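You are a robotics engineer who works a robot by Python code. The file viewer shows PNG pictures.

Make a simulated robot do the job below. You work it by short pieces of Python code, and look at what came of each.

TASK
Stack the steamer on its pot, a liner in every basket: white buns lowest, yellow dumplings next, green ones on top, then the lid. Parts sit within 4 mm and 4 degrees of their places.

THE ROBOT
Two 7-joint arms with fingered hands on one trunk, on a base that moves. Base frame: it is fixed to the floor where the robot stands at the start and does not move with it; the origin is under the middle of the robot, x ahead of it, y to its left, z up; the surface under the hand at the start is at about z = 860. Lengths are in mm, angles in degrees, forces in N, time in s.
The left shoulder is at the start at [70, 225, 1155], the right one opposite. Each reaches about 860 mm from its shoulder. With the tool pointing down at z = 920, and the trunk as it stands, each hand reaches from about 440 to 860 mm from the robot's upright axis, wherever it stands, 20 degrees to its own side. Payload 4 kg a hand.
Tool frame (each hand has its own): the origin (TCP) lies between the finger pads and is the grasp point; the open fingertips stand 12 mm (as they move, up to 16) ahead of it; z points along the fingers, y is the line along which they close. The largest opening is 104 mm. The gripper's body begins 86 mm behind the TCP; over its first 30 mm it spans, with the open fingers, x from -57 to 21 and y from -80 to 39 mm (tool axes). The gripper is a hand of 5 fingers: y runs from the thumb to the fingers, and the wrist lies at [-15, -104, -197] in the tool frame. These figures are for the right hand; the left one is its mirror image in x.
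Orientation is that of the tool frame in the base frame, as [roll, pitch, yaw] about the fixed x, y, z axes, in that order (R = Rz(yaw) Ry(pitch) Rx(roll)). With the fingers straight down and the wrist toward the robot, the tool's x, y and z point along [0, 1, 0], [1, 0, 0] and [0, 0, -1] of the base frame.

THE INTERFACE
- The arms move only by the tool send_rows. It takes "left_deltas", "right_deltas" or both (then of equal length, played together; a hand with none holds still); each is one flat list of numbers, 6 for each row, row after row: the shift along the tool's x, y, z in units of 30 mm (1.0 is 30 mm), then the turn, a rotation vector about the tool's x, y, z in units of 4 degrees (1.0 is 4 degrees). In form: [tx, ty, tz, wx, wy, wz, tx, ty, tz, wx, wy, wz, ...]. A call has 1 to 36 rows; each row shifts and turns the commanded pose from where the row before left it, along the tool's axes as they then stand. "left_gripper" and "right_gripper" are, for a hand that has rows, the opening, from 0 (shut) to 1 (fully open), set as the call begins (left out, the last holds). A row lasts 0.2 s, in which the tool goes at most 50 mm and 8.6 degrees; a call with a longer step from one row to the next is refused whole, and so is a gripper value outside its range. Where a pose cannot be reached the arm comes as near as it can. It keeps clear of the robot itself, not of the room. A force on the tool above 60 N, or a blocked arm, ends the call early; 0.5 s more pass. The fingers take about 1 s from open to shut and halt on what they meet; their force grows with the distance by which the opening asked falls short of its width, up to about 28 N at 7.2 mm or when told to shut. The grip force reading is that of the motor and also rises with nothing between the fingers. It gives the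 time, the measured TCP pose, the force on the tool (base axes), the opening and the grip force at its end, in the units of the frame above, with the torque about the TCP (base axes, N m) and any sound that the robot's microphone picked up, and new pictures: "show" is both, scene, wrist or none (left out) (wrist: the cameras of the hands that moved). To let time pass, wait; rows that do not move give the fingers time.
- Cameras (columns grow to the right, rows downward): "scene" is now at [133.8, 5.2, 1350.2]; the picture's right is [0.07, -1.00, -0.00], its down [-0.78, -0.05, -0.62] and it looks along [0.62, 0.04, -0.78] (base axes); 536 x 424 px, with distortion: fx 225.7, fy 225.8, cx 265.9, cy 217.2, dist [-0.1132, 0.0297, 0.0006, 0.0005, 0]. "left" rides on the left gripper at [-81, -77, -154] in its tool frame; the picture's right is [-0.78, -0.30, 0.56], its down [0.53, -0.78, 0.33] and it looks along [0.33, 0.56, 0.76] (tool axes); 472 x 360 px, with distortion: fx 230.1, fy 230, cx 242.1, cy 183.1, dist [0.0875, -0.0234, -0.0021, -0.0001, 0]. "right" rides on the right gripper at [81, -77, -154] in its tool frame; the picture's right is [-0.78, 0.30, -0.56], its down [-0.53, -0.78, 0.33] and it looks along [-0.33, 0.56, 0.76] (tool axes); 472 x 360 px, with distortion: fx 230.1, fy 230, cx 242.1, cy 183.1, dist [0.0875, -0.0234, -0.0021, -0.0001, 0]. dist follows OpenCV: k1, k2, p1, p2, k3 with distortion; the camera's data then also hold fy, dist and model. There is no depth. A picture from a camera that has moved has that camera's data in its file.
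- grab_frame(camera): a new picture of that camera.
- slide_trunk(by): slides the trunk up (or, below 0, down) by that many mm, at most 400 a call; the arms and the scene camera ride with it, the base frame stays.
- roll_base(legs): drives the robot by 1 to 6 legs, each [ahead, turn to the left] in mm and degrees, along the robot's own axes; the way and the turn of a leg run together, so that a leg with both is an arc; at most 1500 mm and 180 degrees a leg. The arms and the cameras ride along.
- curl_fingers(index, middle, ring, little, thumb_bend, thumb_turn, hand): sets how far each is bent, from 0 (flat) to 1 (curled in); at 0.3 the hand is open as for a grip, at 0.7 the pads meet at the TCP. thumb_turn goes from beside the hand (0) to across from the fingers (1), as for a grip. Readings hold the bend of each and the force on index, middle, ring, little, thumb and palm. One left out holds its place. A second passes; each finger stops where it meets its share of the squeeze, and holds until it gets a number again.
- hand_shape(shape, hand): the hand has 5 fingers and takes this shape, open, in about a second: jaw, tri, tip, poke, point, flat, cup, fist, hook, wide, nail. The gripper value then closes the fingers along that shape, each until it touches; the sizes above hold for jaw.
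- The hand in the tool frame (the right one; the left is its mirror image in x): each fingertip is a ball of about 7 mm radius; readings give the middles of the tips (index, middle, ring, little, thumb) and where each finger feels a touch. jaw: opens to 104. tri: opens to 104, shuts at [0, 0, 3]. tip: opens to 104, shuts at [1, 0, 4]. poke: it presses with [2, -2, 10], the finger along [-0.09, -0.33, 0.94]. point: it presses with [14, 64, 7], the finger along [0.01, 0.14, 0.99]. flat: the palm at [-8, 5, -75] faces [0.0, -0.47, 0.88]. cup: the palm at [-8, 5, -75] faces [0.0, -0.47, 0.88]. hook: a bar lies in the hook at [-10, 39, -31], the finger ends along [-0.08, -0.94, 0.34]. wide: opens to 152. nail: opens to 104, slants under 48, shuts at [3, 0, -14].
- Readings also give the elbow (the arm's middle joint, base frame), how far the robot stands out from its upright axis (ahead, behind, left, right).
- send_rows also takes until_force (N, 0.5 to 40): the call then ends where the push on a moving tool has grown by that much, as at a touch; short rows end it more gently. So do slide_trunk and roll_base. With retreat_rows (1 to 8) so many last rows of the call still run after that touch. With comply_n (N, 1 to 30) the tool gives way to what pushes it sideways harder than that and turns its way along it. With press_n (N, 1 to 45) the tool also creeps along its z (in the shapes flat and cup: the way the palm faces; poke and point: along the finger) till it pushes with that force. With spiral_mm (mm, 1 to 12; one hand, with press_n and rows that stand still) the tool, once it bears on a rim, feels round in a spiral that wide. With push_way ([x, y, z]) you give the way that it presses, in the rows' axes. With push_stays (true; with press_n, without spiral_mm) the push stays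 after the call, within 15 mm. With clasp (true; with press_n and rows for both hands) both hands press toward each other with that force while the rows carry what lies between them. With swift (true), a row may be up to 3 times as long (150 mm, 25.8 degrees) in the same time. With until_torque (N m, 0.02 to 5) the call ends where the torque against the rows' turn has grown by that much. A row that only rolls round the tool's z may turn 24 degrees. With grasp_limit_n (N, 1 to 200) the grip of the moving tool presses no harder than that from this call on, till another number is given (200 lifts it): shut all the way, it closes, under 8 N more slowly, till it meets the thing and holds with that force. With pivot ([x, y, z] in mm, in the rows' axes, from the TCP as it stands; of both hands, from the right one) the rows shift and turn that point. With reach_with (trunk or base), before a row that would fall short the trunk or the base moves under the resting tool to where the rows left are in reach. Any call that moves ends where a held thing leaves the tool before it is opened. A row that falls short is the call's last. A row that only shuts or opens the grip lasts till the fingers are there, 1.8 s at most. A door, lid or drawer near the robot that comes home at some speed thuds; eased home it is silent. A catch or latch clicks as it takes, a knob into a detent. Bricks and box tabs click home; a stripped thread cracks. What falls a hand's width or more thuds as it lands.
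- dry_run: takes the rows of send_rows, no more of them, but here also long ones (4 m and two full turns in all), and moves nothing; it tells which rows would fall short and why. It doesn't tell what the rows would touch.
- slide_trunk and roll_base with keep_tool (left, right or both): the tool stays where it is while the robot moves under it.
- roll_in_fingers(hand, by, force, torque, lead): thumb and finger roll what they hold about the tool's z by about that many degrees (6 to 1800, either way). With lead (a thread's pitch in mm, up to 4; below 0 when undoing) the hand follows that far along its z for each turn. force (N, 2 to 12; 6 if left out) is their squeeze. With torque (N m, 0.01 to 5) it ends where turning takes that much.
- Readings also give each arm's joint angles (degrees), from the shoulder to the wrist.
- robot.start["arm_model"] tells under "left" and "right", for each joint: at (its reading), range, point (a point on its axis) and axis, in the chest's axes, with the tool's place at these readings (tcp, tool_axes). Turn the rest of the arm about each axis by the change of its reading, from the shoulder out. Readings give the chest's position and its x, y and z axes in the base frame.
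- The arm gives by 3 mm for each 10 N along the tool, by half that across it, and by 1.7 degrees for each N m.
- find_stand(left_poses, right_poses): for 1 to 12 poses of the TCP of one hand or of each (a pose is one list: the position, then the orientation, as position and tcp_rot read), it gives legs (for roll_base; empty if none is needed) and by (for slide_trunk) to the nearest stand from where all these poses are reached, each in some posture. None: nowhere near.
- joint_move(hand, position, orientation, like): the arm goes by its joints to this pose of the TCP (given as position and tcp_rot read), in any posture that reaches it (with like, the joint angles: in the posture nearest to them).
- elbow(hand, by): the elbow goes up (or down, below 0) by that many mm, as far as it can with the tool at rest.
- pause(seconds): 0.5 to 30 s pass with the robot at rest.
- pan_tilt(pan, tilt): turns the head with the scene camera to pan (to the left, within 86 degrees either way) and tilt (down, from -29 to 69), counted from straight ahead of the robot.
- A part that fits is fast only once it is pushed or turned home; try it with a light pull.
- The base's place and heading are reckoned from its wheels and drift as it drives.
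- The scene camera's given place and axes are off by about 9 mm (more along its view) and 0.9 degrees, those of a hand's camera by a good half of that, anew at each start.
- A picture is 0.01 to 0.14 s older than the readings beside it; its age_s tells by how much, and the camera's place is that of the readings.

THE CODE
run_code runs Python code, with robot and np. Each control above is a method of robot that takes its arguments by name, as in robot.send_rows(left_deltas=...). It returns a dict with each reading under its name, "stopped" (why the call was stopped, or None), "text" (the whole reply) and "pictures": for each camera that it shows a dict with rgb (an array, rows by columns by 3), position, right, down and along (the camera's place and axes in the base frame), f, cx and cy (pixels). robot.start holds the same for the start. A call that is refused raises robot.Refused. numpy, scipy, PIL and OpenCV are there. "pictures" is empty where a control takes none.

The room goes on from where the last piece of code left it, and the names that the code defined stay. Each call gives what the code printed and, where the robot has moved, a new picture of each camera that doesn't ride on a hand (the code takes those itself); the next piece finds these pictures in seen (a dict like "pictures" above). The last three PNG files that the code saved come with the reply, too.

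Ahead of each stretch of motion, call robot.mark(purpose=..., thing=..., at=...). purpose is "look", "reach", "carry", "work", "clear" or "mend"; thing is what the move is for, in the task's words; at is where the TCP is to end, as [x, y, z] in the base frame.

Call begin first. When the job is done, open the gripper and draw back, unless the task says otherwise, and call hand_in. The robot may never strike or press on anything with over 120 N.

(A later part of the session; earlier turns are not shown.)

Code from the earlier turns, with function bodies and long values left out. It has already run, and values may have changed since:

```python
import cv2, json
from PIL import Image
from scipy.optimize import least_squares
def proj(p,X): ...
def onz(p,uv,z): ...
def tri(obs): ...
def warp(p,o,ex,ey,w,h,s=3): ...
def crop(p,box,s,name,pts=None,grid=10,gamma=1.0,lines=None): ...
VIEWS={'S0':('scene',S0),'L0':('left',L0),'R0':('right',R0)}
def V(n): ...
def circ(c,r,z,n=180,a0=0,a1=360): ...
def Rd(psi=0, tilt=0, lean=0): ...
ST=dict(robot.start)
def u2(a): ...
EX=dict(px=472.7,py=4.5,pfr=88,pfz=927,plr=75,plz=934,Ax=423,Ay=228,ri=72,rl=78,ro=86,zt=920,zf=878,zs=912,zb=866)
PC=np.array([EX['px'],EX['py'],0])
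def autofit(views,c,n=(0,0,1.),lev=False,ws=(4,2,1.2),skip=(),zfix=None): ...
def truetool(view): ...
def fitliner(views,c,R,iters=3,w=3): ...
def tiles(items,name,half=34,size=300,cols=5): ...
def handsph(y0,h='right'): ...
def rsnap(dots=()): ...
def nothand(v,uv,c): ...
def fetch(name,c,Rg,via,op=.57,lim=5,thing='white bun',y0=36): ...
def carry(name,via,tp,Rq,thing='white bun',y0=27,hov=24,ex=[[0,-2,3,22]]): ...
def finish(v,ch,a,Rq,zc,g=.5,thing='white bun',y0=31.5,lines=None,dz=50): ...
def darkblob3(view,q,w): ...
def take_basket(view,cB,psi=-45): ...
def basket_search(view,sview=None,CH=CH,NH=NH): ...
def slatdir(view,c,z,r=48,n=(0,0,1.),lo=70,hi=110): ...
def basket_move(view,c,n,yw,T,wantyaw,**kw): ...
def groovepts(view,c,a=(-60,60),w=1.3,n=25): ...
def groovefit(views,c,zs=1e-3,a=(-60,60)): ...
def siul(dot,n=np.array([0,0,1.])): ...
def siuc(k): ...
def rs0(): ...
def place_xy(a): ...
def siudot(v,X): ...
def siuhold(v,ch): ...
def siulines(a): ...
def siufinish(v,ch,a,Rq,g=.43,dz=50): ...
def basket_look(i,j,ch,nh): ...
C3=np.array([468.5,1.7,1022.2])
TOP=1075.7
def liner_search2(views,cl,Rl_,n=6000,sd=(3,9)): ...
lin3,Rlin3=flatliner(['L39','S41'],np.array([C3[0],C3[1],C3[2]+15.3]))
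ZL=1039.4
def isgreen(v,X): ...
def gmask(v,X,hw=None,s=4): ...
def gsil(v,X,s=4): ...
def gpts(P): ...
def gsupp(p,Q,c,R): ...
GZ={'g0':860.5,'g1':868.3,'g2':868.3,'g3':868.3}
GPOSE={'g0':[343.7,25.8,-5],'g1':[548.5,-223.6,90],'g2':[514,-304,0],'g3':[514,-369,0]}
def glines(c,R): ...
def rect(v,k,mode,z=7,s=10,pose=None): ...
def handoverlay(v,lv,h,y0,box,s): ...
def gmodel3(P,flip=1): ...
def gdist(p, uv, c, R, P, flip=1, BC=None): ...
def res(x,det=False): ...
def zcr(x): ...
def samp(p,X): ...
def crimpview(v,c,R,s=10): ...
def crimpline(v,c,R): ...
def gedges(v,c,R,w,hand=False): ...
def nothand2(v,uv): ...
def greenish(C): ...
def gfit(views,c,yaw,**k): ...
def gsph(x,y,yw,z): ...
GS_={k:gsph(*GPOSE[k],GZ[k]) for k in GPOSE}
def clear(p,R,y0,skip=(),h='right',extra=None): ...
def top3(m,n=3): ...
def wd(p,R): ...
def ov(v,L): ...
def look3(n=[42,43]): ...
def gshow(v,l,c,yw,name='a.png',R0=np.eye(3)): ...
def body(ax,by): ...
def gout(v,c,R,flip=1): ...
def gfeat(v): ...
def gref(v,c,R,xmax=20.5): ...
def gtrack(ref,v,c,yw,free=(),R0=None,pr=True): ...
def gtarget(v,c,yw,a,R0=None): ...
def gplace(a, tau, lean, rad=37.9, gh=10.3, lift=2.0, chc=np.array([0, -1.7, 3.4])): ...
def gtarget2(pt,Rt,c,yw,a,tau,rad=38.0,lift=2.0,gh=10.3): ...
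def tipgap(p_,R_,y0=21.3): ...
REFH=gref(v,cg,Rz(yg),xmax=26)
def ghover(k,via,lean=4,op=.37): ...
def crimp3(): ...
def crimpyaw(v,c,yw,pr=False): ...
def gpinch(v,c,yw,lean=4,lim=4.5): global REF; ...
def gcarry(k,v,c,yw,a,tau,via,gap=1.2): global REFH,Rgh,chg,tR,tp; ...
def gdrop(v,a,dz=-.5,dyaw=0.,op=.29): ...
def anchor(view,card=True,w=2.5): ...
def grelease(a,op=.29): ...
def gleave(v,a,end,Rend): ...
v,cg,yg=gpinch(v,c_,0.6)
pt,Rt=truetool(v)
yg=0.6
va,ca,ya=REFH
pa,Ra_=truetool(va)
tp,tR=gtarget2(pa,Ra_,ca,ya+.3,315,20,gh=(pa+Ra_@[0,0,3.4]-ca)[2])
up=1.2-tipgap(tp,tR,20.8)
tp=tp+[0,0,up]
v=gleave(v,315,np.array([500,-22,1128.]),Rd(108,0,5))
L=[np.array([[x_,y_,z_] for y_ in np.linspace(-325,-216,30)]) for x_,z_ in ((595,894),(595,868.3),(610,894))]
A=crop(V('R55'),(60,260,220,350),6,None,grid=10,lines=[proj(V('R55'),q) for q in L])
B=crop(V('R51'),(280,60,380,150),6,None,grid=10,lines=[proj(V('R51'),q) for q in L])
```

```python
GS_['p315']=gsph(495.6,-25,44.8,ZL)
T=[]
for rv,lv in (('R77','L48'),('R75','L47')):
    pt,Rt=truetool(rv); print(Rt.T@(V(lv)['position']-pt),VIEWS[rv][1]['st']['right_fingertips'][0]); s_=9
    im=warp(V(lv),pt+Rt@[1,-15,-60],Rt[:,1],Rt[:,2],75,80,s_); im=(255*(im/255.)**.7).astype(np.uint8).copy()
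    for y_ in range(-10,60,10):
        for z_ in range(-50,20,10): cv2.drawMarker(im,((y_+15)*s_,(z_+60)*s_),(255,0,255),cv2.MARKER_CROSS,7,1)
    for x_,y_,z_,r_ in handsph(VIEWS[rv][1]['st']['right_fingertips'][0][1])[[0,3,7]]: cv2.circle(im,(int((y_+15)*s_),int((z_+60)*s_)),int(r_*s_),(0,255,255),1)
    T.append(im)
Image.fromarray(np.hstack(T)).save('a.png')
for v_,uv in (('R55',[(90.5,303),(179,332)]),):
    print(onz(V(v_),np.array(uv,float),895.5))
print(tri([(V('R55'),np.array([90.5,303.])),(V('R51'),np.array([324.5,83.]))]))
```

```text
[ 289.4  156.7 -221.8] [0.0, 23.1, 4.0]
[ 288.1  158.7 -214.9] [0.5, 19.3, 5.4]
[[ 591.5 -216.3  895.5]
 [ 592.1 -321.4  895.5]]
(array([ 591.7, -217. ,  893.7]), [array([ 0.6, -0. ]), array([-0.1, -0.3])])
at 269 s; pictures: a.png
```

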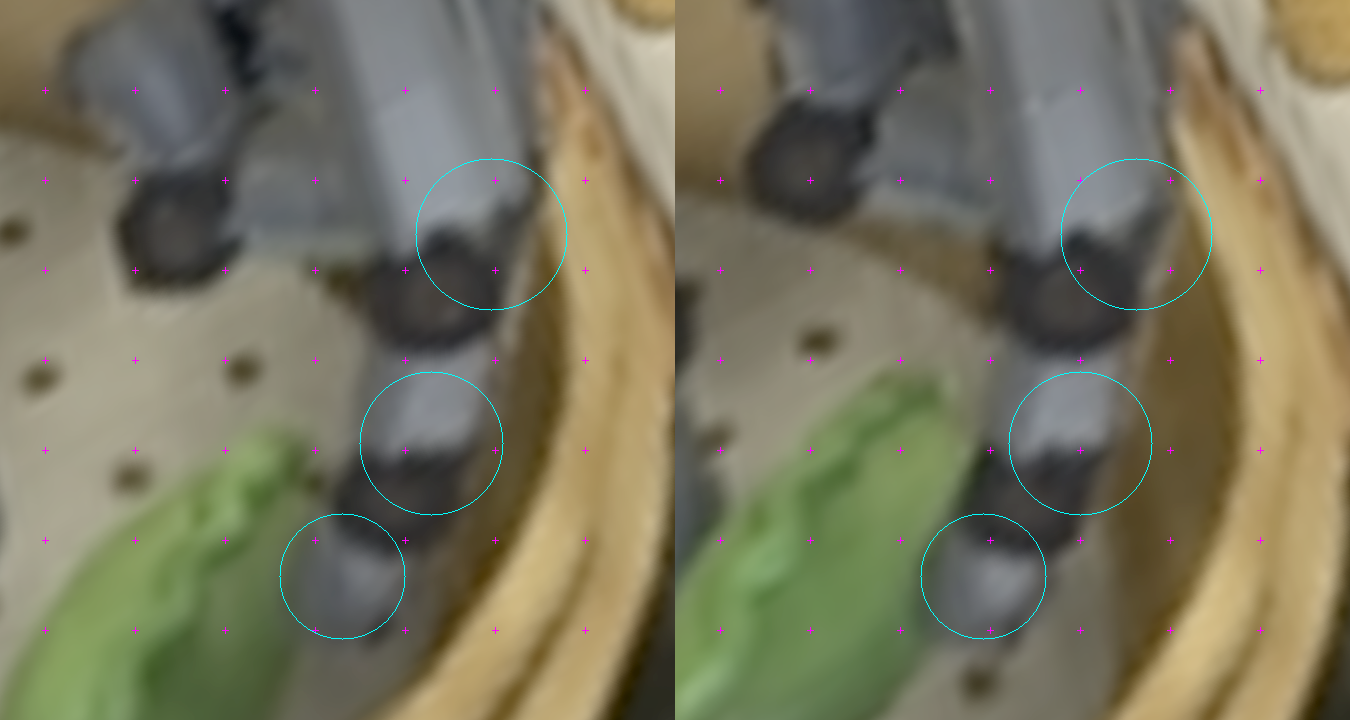

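```python
TIPC=np.array([0,1.4,3.4]); GPOSE['g1']=np.array([550.4,-223.6,85.2]); GZ['g1']=868.5
v,c_,y_=ghover('g1',[([522,-120,1122],Rd(62,0,4)),([546,-218,1040],Rd(8,0,4))],op=.34)
print(crimpyaw(v,c_,y_),ST['right_fingertips'])
```

```text
19 rows; nearest [('rack', (9.6, 18)), ('stack', (36.5, 17)), ('p315', (51.4, 2)), ('p45', (57.8, 0))]
at grasp [('rack', -0.0), ('stack', 36.5), ('p315', 74.9)]
t 273.4 stopped: None
  right [548.0, -224.7, 901.4] [179.9, -4.0, 85.4] F [-0.3, 0.5, 0.1] T [0.0, 0.0, 0.01] w 33.7 gf 0.1 ff [0.1, 0.0, 0.1, 0.0, 0.1, 0.0] elb [293.8, -462.7, 1256.7]
R91 card matches 2
['R91'] c [ 550.1 -222.6  868.5] yaw 87.1 n [42] med 0.16 crimp []
[ 547.7 -223.2  901.4] [179.9  -4.   85.4] [0.6 2.4 2.2]
(84.6, 0.88, 20.2) [[-0.3, 24.9, 3.9], [-8.6, -4.3, -47.6], [-25.0, -7.3, -55.3], [-35.5, -8.3, -61.8], [0.0, -26.4, 4.0]]
at 273 s; pictures: scene, a.png
```

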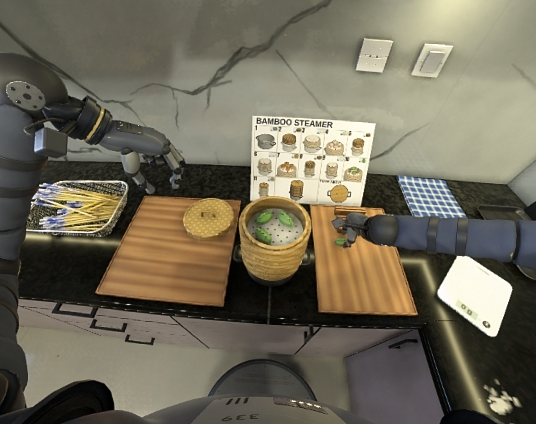

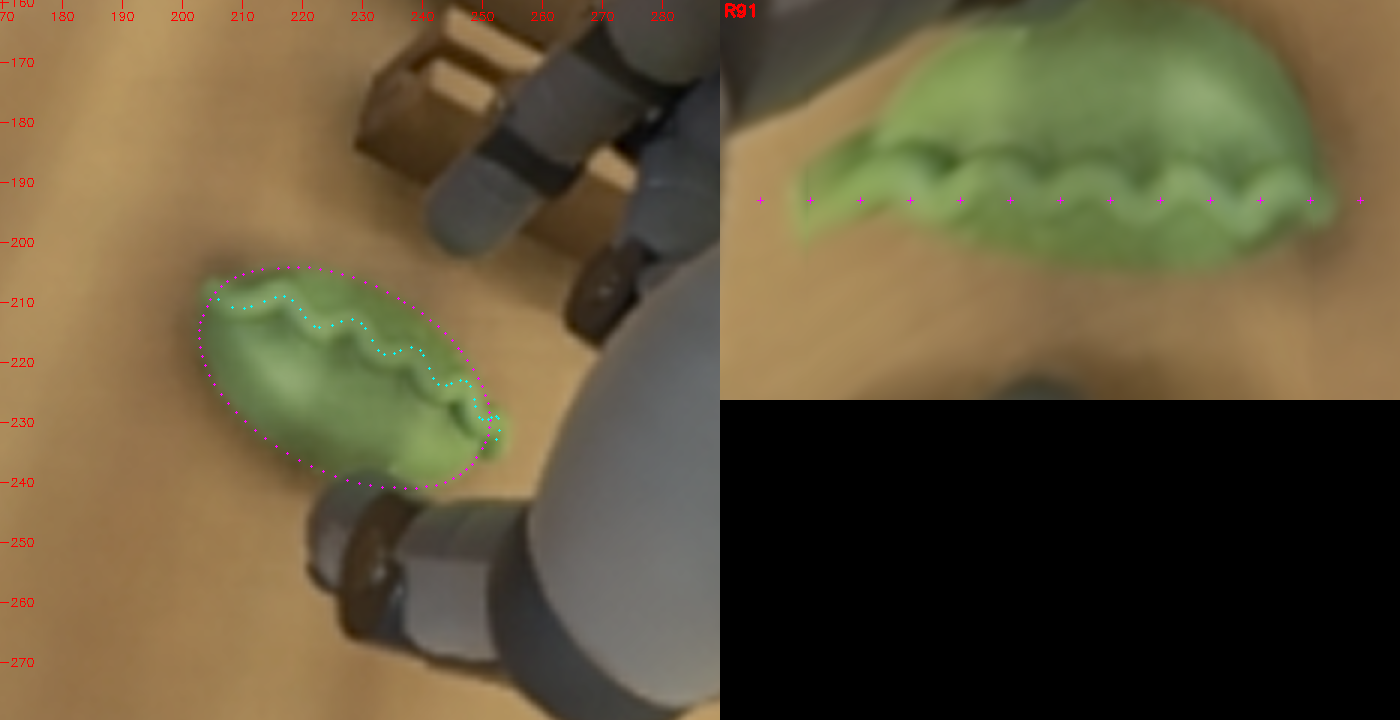

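```python
v,cg,yg=gpinch(v,c_+[-.4,0,0],85.3)
```

```text
[  0.4   0.6 -19.9]
t 274.6 stopped: None
  right [548.8, -223.7, 881.9] [179.8, -4.1, 84.9] F [1.0, -0.2, -0.1] T [0.03, 0.0, -0.01] w 33.7 gf 0.1 ff [0.0, 0.0, 0.0, 0.0, 0.1, 0.0] elb [297.0, -460.5, 1246.1]
t 275.9 stopped: None
  right [548.6, -223.2, 882.4] [179.8, -4.1, 85.0] F [-0.7, 0.1, 0.5] T [0.01, -0.03, -0.02] w 19.3 gf 4.1 ff [4.3, 0.2, 0.0, 0.0, 4.9, 0.1] elb [297.0, -460.5, 1246.1]
   right_touch [[-1.6, 13.5, 5.7], None, None, None, [-1.7, -14.9, 4.7]]
   tips [[-0.2, 17.9, 4.8], [-9.1, -4.1, -51.6], [-25.1, -7.8, -60.4], [-35.7, -8.1, -64.8], [0.0, -20.3, 2.5]]
R92 card matches 1
R92 track [ 546.8 -223.8  868.5] yaw 86.8 roll,pitch [-0. -0.] rms 0.51
R92 track [ 547.1 -223.2  868.5] yaw 88.9 roll,pitch [-1.1 -3.7] rms 0.48
['R92'] c [ 547.2 -224.   868.5] yaw 88.6 n [31] med 0.19 crimp []
(86.3, 0.78, 20.3)
[ 547.9 -223.6  881.9] [-180.    -4.    84.9] [-0.6 -1.1  3.7]
at 276 s; pictures: scene, a.png
```

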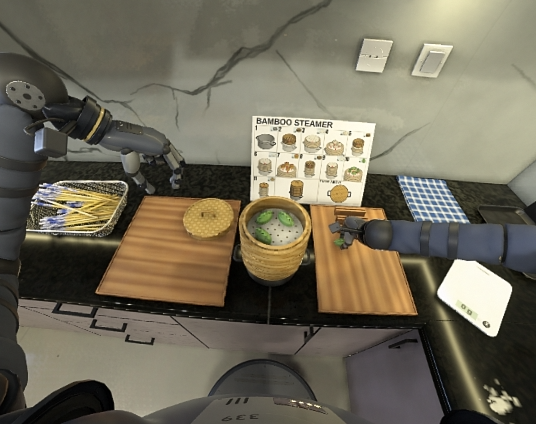

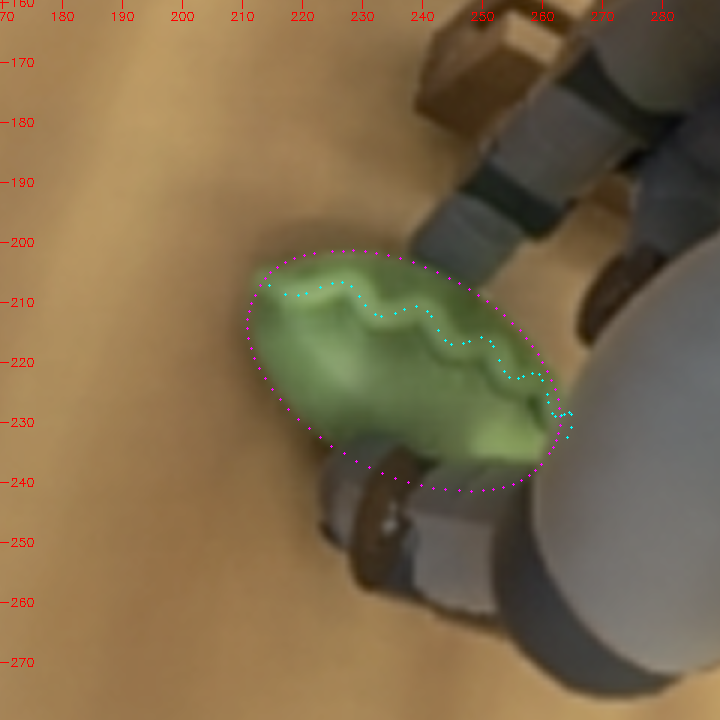

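```python
pt,Rt=truetool(v); yg=86.9
for tau in (17,19,21):
    t_,R_=gtarget2(pt,Rt,cg,yg,225,tau,gh=10); print(tau,top3(clear(t_,R_,21,('g1',)),4),tipgap(t_,R_,20.8))
v=gcarry('g1',v,cg,yg,225,19,[([520,-200,1065],.35),([468,-105,1138],.8)],gap=1.2)
```

```text
17 [('stack', 4.6), ('p315', 11.6), ('p45', 13.9), ('p135', 17.2)] 1.3
19 [('stack', 6.2), ('p315', 10.8), ('p45', 12.3), ('p135', 17.1)] 0.9
21 [('stack', 7.9), ('p315', 10.0), ('p45', 10.7), ('p135', 17.0)] 0.5
[ 445.4  -20.9 1058.1] [-161.    -3.2  132.3] [('stack', 6.1), ('p315', 11.1), ('p45', 12.2)] drop 2.3
17 rows; nearest [('rack', (6.3, 0)), ('p135', (9.7, 16)), ('p315', (10.3, 16)), ('stack', (11.0, 16))]
t 279.9 stopped: None
  right [449.4, -19.0, 1067.9] [-160.9, -3.1, 132.3] F [0.0, -0.1, -0.2] T [0.02, 0.0, 0.04] w 20.3 gf 4.5 ff [4.2, 0.0, 0.0, 0.0, 4.2, 0.0] elb [364.4, -352.7, 1371.5]
   right_touch [[0.3, 12.9, 6.2], None, None, None, [-1.1, -14.2, 5.4]]
[[0.7, 16.6, 4.3], [-8.4, -3.7, -56.4], [-24.8, -4.5, -62.9], [-36.0, -6.3, -67.7], [0.0, -20.3, 2.5]]
R93 adj [1.43, 1.15, -0.68, 0.12, 0.1, -0.02] holes 8 med 0.1
L56 adj [0.24, -0.03, -0.05, -0.05, 0.16, -0.0] holes 2 med 0.04
S57 adj [0.02, 0.14, -0.18, 0.01, 0.01, 0.02] holes 1 med 0.04
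[ 448.3  -20.  1066. ] [-161.    -3.1  132.3]
at pick [ 546.8 -223.8  868.5] 86.9
Rtmp track [ 546.7 -223.6  868.5] yaw 85.5 roll,pitch [ 0. -0.] rms 0.45
Rtmp track [ 546.9 -224.   867.5] yaw 85.3 roll,pitch [ 1.5 -0.3] rms 0.45
at 280 s; pictures: scene, a.png
```

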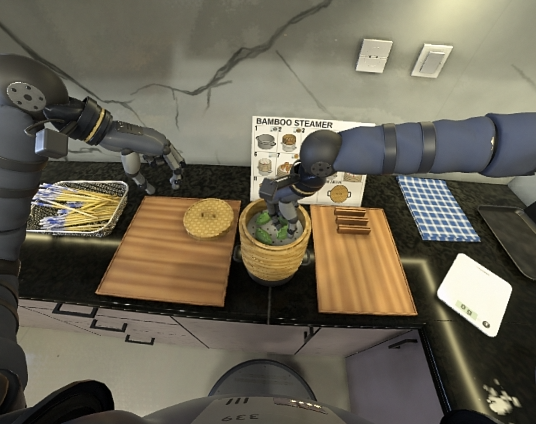

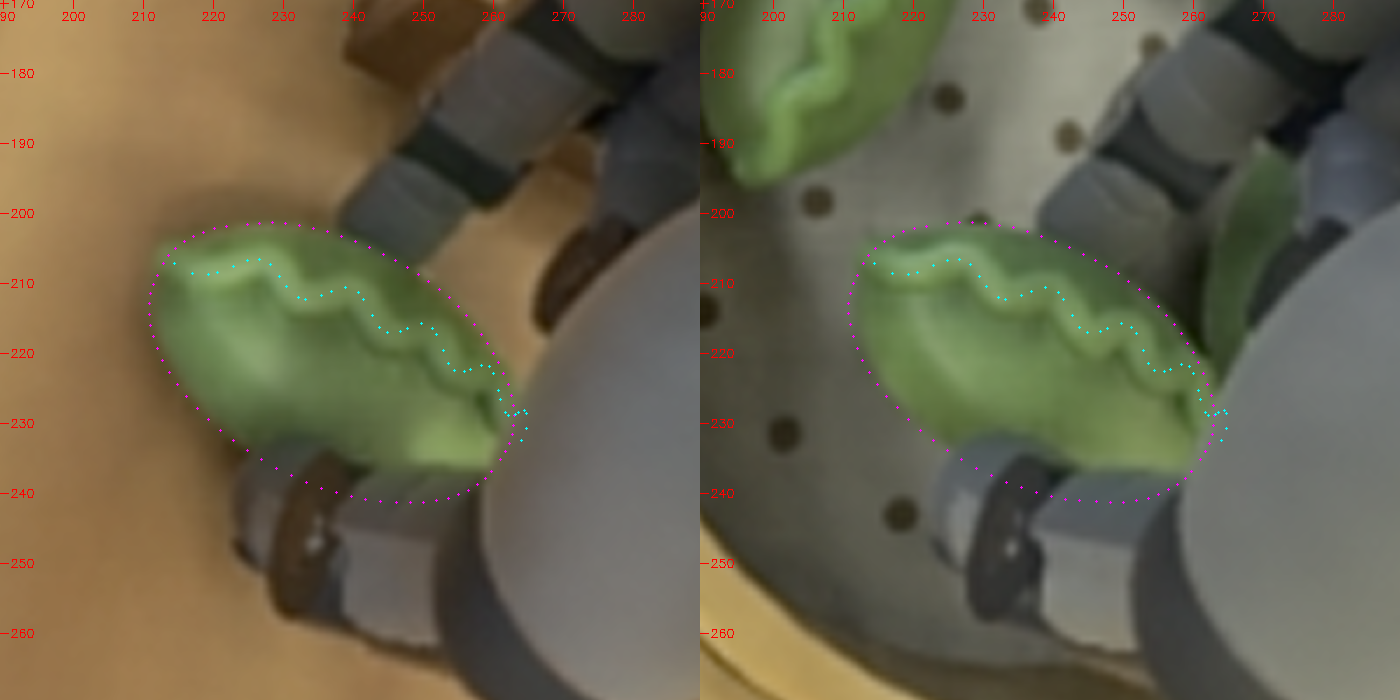

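```python
v=gdrop(v,225,dz=0.2,dyaw=1.2)
```

```text
[-2.8 -1.  -7.8]
t 280.9 stopped: None
  right [446.3, -21.5, 1059.7] [-161.0, -3.1, 133.5] F [0.2, 0.2, -0.4] T [0.01, 0.05, -0.01] w 20.3 gf 4.7 ff [4.2, 0.0, 0.1, 0.0, 4.2, 0.0] elb [366.6, -351.6, 1367.9]
   right_touch [[0.8, 13.0, 6.0], None, None, None, [-0.1, -13.9, 5.2]]
R94 adj [0.51, 0.98, -0.67, 0.12, 0.11, -0.11] holes 8 med 0.17
off target [-0.1 -0.8  0.6] [-0.1 -0.1  0.1] [('stack', 5.8)] 2.0
t 282.2 stopped: None
  right [446.3, -21.1, 1059.5] [-161.0, -3.2, 133.5] F [0.5, 0.7, -0.3] T [0.01, -0.03, 0.0] w 32.4 gf 0.1 ff [0.0, 0.0, 0.0, 0.1, 0.1, 0.1] elb [366.6, -351.6, 1367.9]
   tips [[0.4, 22.9, 4.1], [-7.9, -4.5, -49.5], [-25.1, -7.6, -58.0], [-35.5, -9.4, -63.6], [-0.4, -22.7, 2.3]]
R95 adj [0.14, 1.07, -0.99, 0.19, 0.09, -0.02] holes 5 med 0.15
L57 adj [0.14, -0.17, -0.07, -0.05, 0.16, -0.0] holes 1 med 0.04
S58 adj [0.02, -0.02, 0.03, 0.01, 0.01, 0.02] holes 1 med 0.03
['R95'] c [ 439.9  -26.5 1039.4] yaw 138.4 n [31] med 0.11 crimp []
(134.1, 0.72, 21.1)
['L57'] c [ 440.7  -28.6 1039.4] yaw 135.7 n [52] med 0.17 crimp []
['S58'] c [ 441.3  -27.4 1039.4] yaw 135.1 n [34] med 0.15 crimp []
want [ 440.9  -25.9 1039.4] 135.5
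at 282 s; pictures: scene, a.png
```

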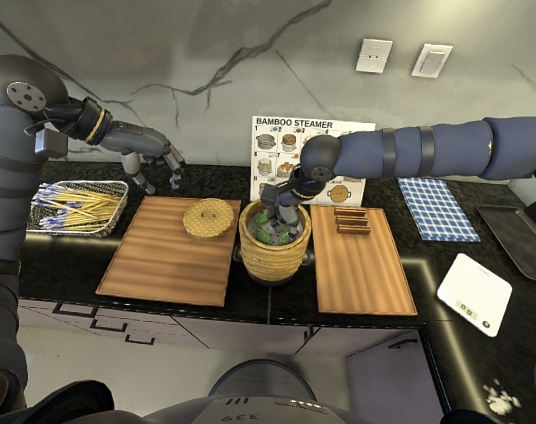

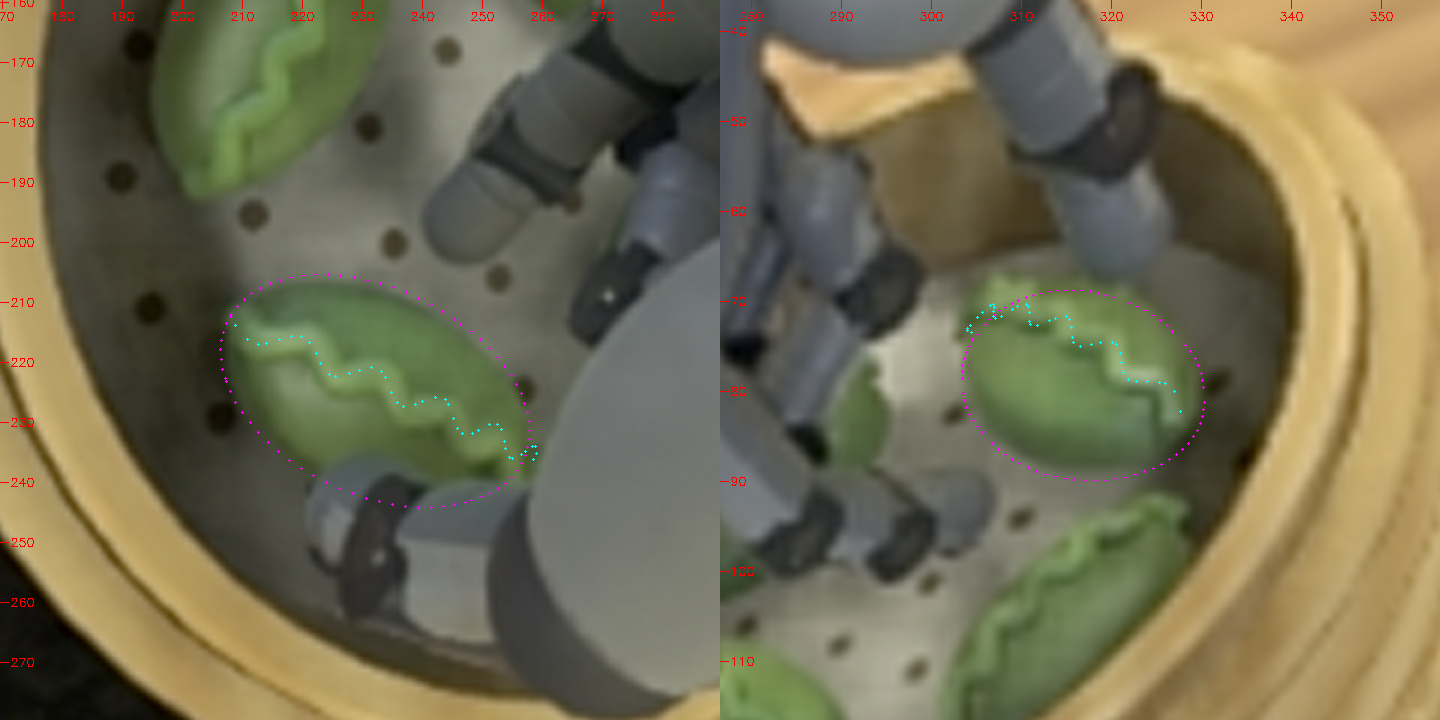

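```python
v=gleave(v,225,np.array([530,-5,1140.]),Rd(62,0,7))
```

```text
7 rows; nearest [('p225', (-0.7, 0)), ('stack', (6.5, 0)), ('p315', (13.5, 0)), ('p45', (14.1, 0))]
t 284.1 stopped: None
  right [530.6, -3.9, 1139.3] [-179.7, -7.1, 152.1] F [-0.2, 0.7, 0.6] T [-0.05, -0.03, 0.0] w 31.4 gf 0.1 ff [0.1, 0.1, 0.0, 0.0, 0.0, 0.0] elb [356.9, -379.7, 1339.3]
R96 adj [-0.31, 0.64, -0.03, 0.05, 0.13, -0.22] holes 16 med 0.1
L58 adj [0.28, 0.15, -0.02, -0.03, 0.13, 0.04] holes 0 med 0.04
S59 adj [0.2, -0.0, -0.05, -0.0, 0.02, -0.03] holes 1 med 0.04
place 45 want [495.1  29.3] 135.5 cam [-54.2 -75.5 264. ]
['R96'] c [ 495.3   29.6 1039.4] yaw 133.8 n [49] med 0.18 crimp []
   crimp (134.2, 0.8, 20.1)
['S59'] c [ 496.2   29.2 1039.4] yaw 132.6 n [45] med 0.03 crimp []
['L58'] c [ 495.7   28.8 1039.4] yaw 132.4 n [42] med 0.12 crimp []
place 135 want [440.4  28.8] 45.5 cam [  0.5 -75.  264. ]
['R96'] c [ 439.8   27.4 1039.4] yaw 45.3 n [53] med 0.11 crimp []
   crimp (46.2, 0.78, 19.6)
['S59'] c [ 441.1   27.2 1039.4] yaw 42.1 n [31] med 0.03 crimp []
['L58'] c [ 436.5   25.3 1039.4] yaw 23.7 n [3] med 0.0 crimp []
place 225 want [440.9 -25.9] 135.5 cam [  0.  -20.3 264. ]
['R96'] c [ 440.2  -27.7 1039.4] yaw 134.9 n [45] med 0.19 crimp []
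   crimp (134.9, 0.78, 19.9)
['S59'] c [ 441.4  -27.8 1039.4] yaw 136.5 n [45] med 0.1 crimp []
['L58'] c [ 440.7  -28.7 1039.4] yaw 133.6 n [52] med 0.12 crimp []
place 315 want [495.6 -25.4] 45.5 cam [-54.7 -20.8 264. ]
['R96'] c [ 495.4  -24.8 1039.4] yaw 43.1 n [53] med 0.18 crimp []
   crimp (44.4, 0.87, 19.6)
['S59'] c [ 495.9  -24.8 1039.4] yaw 47.5 n [42] med 0.07 crimp []
['L58'] c [ 496.3  -26.2 1039.4] yaw 43.1 n [30] med 0.1 crimp []
at 284 s; pictures: scene, b.png, a.png
```

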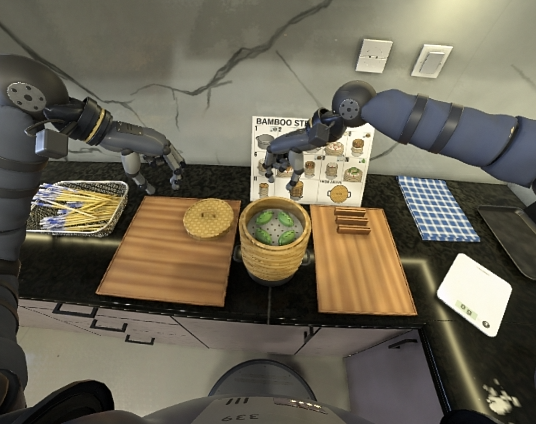

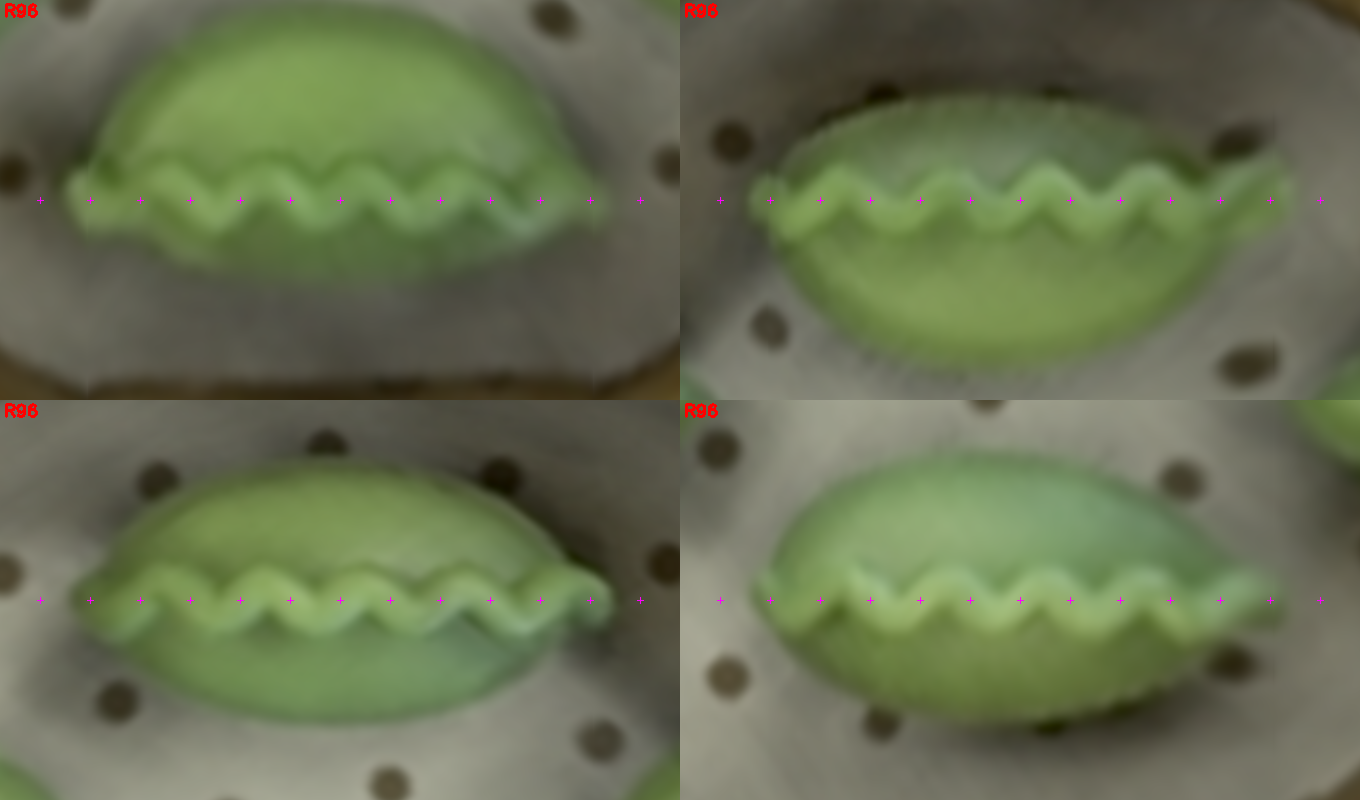

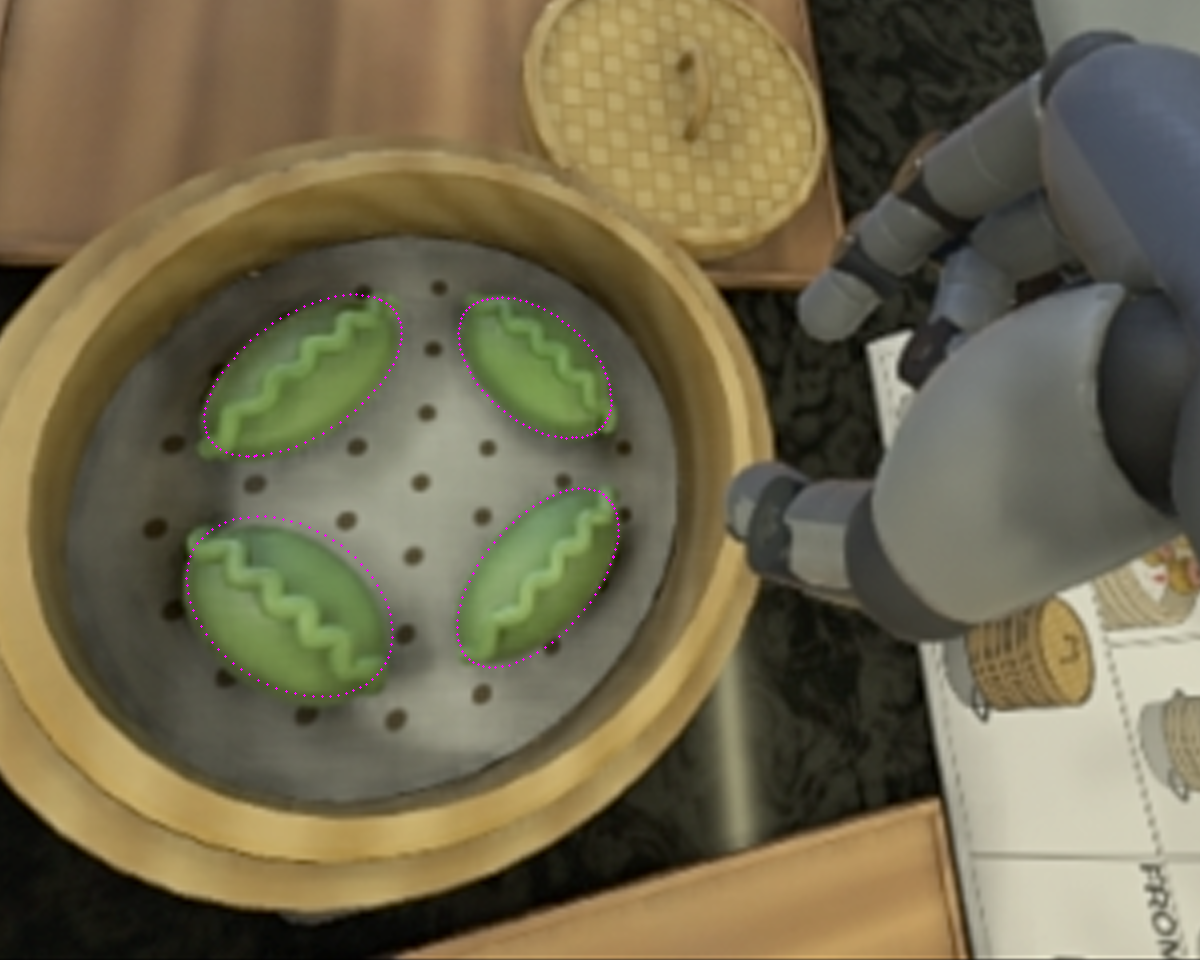

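```python
def mirror_y(v,x0,x1,d0,d1,z,yc0=2.):
    X,Dd=np.meshgrid(np.arange(x0,x1,.5),np.arange(d0,d1,.5)); best=[]
    for yc in np.arange(yc0-4,yc0+4,.1):
        a=samp(V(v),np.stack([X,yc+Dd,0*X+z],-1)).mean(-1); b=samp(V(v),np.stack([X,yc-Dd,0*X+z],-1)).mean(-1)
        hp=lambda a:a-cv2.GaussianBlur(a,(0,0),8); best.append((np.corrcoef(hp(a).ravel(),hp(b).ravel())[0,1],yc))
    return np.round(max(best),2)
for s_ in ('S0','S2','S36','S41','S59'):
    print(s_,'handles',mirror_y(s_,440,495,103,122,919),'flange' ,mirror_y(s_,430,500,60,98,930) if s_ in('S0','S2') else '','top rim',mirror_y(s_,440,500,60,82,TOP) if s_ not in('S0','S2') else '')
print({k:round(EX[k],1) for k in EX if k[0]=='p'},PC,V('S59')['position'])
T=[]
for s_ in ('S2','S59'):
    im=warp(V(s_),np.array([530,143,919.]),[0,-1,0],[-1,0,0],280,120,4).copy()
    for y_ in (3+115,3-115,3): cv2.line(im,(int((143-y_)*4),0),(int((143-y_)*4),480),(255,0,255),1)
    T.append(im)
Image.fromarray(np.vstack(T)).save('a.png')
autofit(['R96','S59','L58'],C3,lev=True,ws=(2,1.2,1.2),skip=('bot',)); print(fitliner(['R96','S59'],lin3,Rlin3,w=1.8)[0])
its=[(q,np.array([607,228,895.]),None) for q in ('R42','R54','R67','R78','R96','L27','L28','L15','L34','S59')]; tiles(its,'b.png',half=60,size=280,cols=5)
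```

```text
S0 handles [ 0.3 -0.3] flange [0.8 3.4] top rim 
S2 handles [ 0.6 -1. ] flange [0.8 3.8] top rim 
S36 handles [ 0.6 -1.3] flange  top rim [0.8 1.6]
S41 handles [ 0.7 -1.2] flange  top rim [0.8 1.4]
S59 handles [ 0.6 -1.2] flange  top rim [0.8 1.4]
{'px': 468.7, 'py': 3.0, 'pfr': 87.2, 'pfz': 929.3, 'plr': 74.4, 'plz': 937.7} [469.1   2.9   0. ] [ 141.6    9.6 1492.3]
['R96', 'S59', 'L58'] centre [ 469.     2.1 1021.9] tilt [-0.  0.] med 0.19 n 189
liner [ 466.9    0.6 1038.1] slope 0.4 falls toward 11.2 med 0.11 {'R96': 25, 'S59': 18}
[ 466.9    0.6 1038.1]
at 284 s; pictures: a.png, b.png
```

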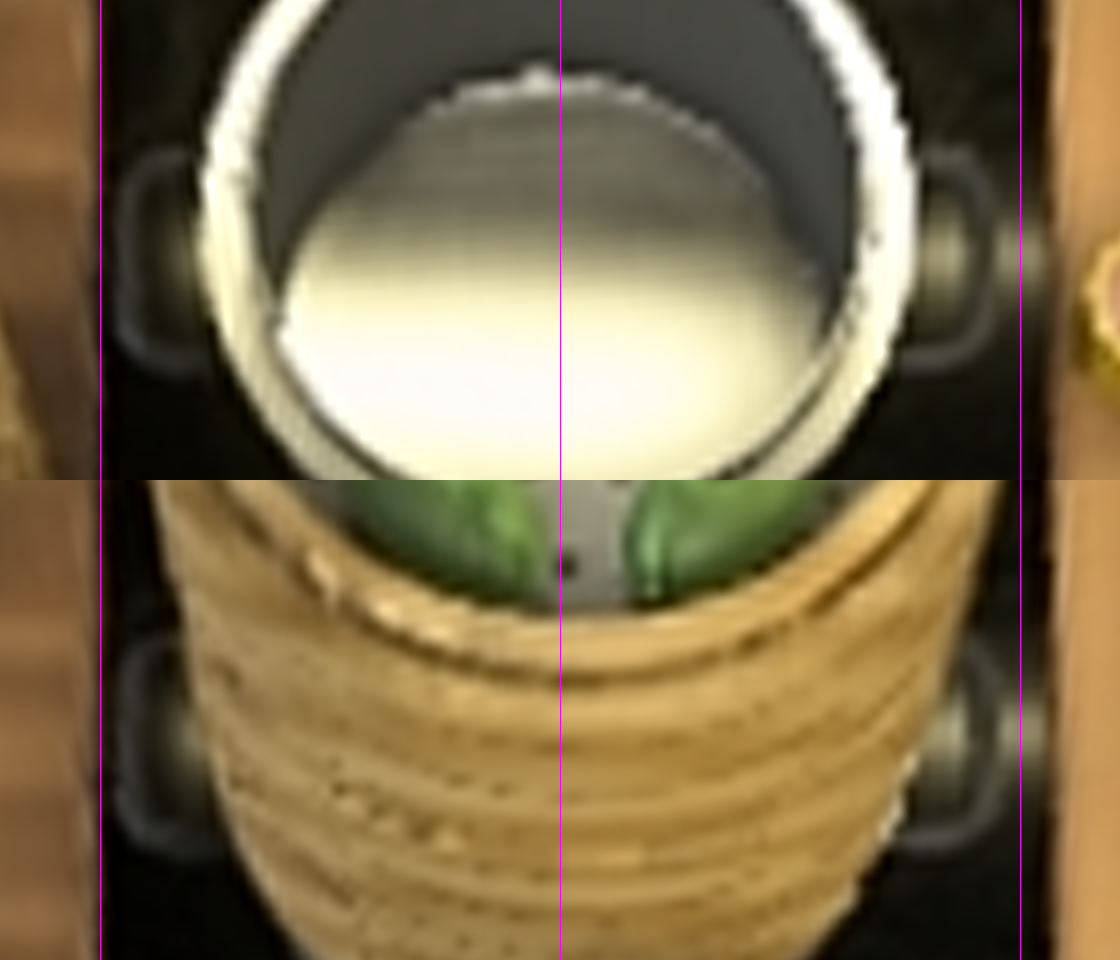

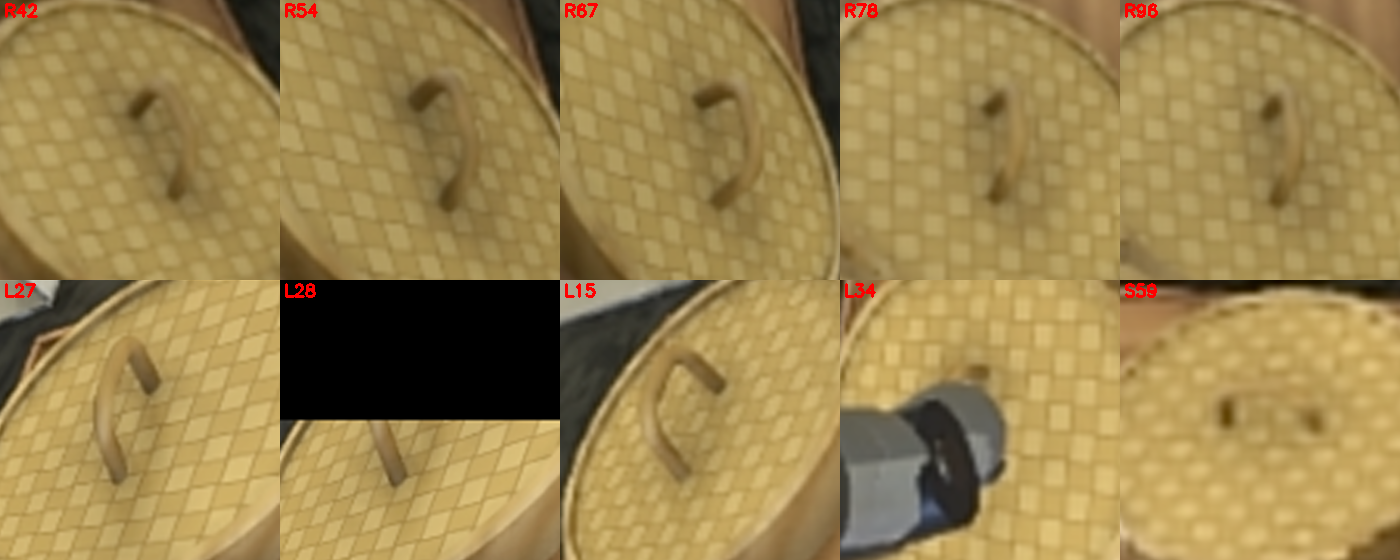

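```python
LV=('L27','L15','R67','R54','R78','R42')
T=[]
for q in LV:
    p=V(q); u_=proj(p,np.array([607,228,897.]))[0].astype(int); T.append(crop(p,(u_[0]-30,u_[1]-30,u_[0]+30,u_[1]+30),7,None,grid=10)); print(q,u_-30)
Image.fromarray(np.vstack([np.hstack(T[:3]),np.hstack(T[3:])])).save('a.png')
its=[(q,np.array([607,228,885.]),[circ([607,228],86.5,868.3,90),circ([607,228],86.5,890,90)]) for q in ('L27','L15','R67','R78','L34','S59')]; tiles(its,'b.png',half=115,size=460,cols=3)
```

```text
L27 [270  14]
L15 [174  37]
R67 [163  47]
R54 [145  35]
R78 [191 123]
R42 [204  93]
at 284 s; pictures: a.png, b.png
```

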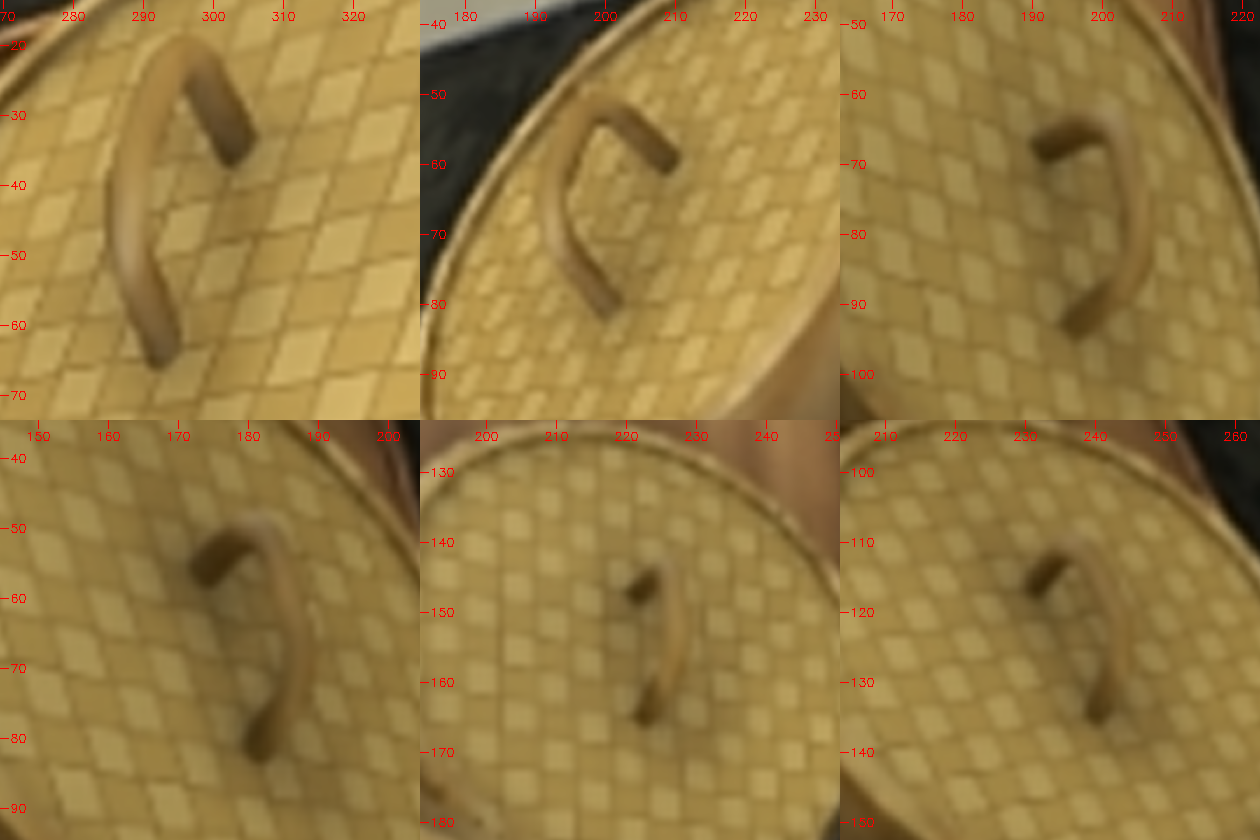

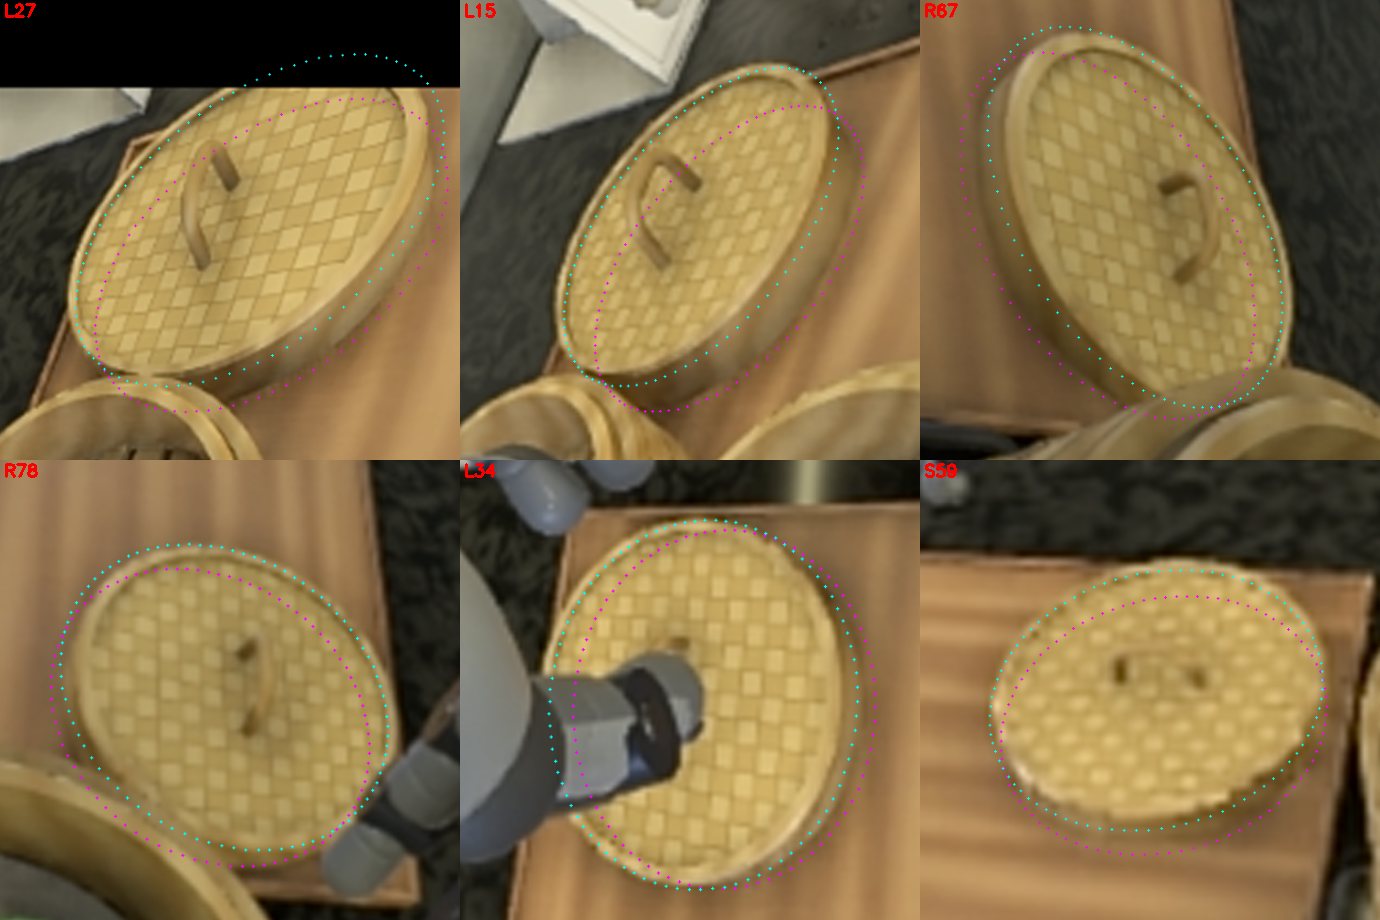

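```python
LP={'L27':((270,14),(0,0),(238,150),(163,352),[(222,115),(203,72),(185,52),(160,75),(140,125),(127,190),(128,250),(145,305)]),
'L15':((174,37),(420,0),(668,162),(610,308),[(640,132),(610,108),(590,108),(568,145),(555,200),(558,240),(585,280)]),
'R67':((163,47),(840,0),(1072,325),(1042,150),[(1075,133),(1105,125),(1125,160),(1138,220),(1135,270),(1105,302)]),
'R54':((145,35),(0,420),(258,748),(204,575),[(230,550),(255,527),(280,555),(297,615),(300,670),(285,710)]),
'R78':((191,123),(420,420),(644,715),(637,595),[(655,577),(673,600),(680,640),(672,675),(655,698)]),
'R42':((204,93),(840,420),(1097,713),(1037,587),[(1055,565),(1078,552),(1103,585),(1117,635),(1112,678)])}
def loop(x,n=200):
    t=np.linspace(0,np.pi,n); e=2/x[6]; a=-x[3]*np.sign(np.cos(t))*np.abs(np.cos(t))**e; return np.array([x[0],x[1],x[4]])+np.outer(a,u2(x[2]))+np.outer(x[5]*np.abs(np.sin(t))**e,[0,0,1])
def f(x):
    C=loop(x[:7],600); out=[]
    for i,(q,(o,t0,A,B,P)) in enumerate(LP.items()):
        cv_=lambda p:np.array(o)+(np.array(p,float)-t0+.5)/7-.5-x[7+2*i:9+2*i]; Q=proj(V(q),C)
        out+=[Q[0]-cv_(A),Q[-1]-cv_(B)]; tg=np.gradient(Q,axis=0); tg/=np.linalg.norm(tg,axis=1)[:,None]
        for p_ in P: j=np.linalg.norm(Q-cv_(p_),axis=1).argmin(); d=cv_(p_)-Q[j]; out.append([d[0]*tg[j,1]-d[1]*tg[j,0]])
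    return np.concatenate(out+[x[7:]*.5])
o=least_squares(f,np.r_[610,228,90,23,897,22,2.5,np.zeros(12)],loss='soft_l1',f_scale=.5,diff_step=1e-6); LOOP=o.x[:7]; print(np.round(LOOP,2),o.x[7:],np.abs(o.fun).mean())
lc_=LOOP[:2]
its=[(q,np.array([607,228,885.]),[circ(lc_,84,868.3,90),circ(lc_,83,894,90),loop(LOOP,40),circ(lc_,78,895,90)]) for q in ('L27','L15','R67','R78','L34','S59')]; tiles(its,'b.png',half=115,size=460,cols=3)
```

```text
[612.2 226.7  89.8  21.3 891.   28.1   3.5] [-0.1  0.2  0.2 -0.  -0.  -0.2  0.4 -0.  -0.1 -0.1  0.1  0.3] 0.22872308823506163
at 284 s; pictures: b.png
```

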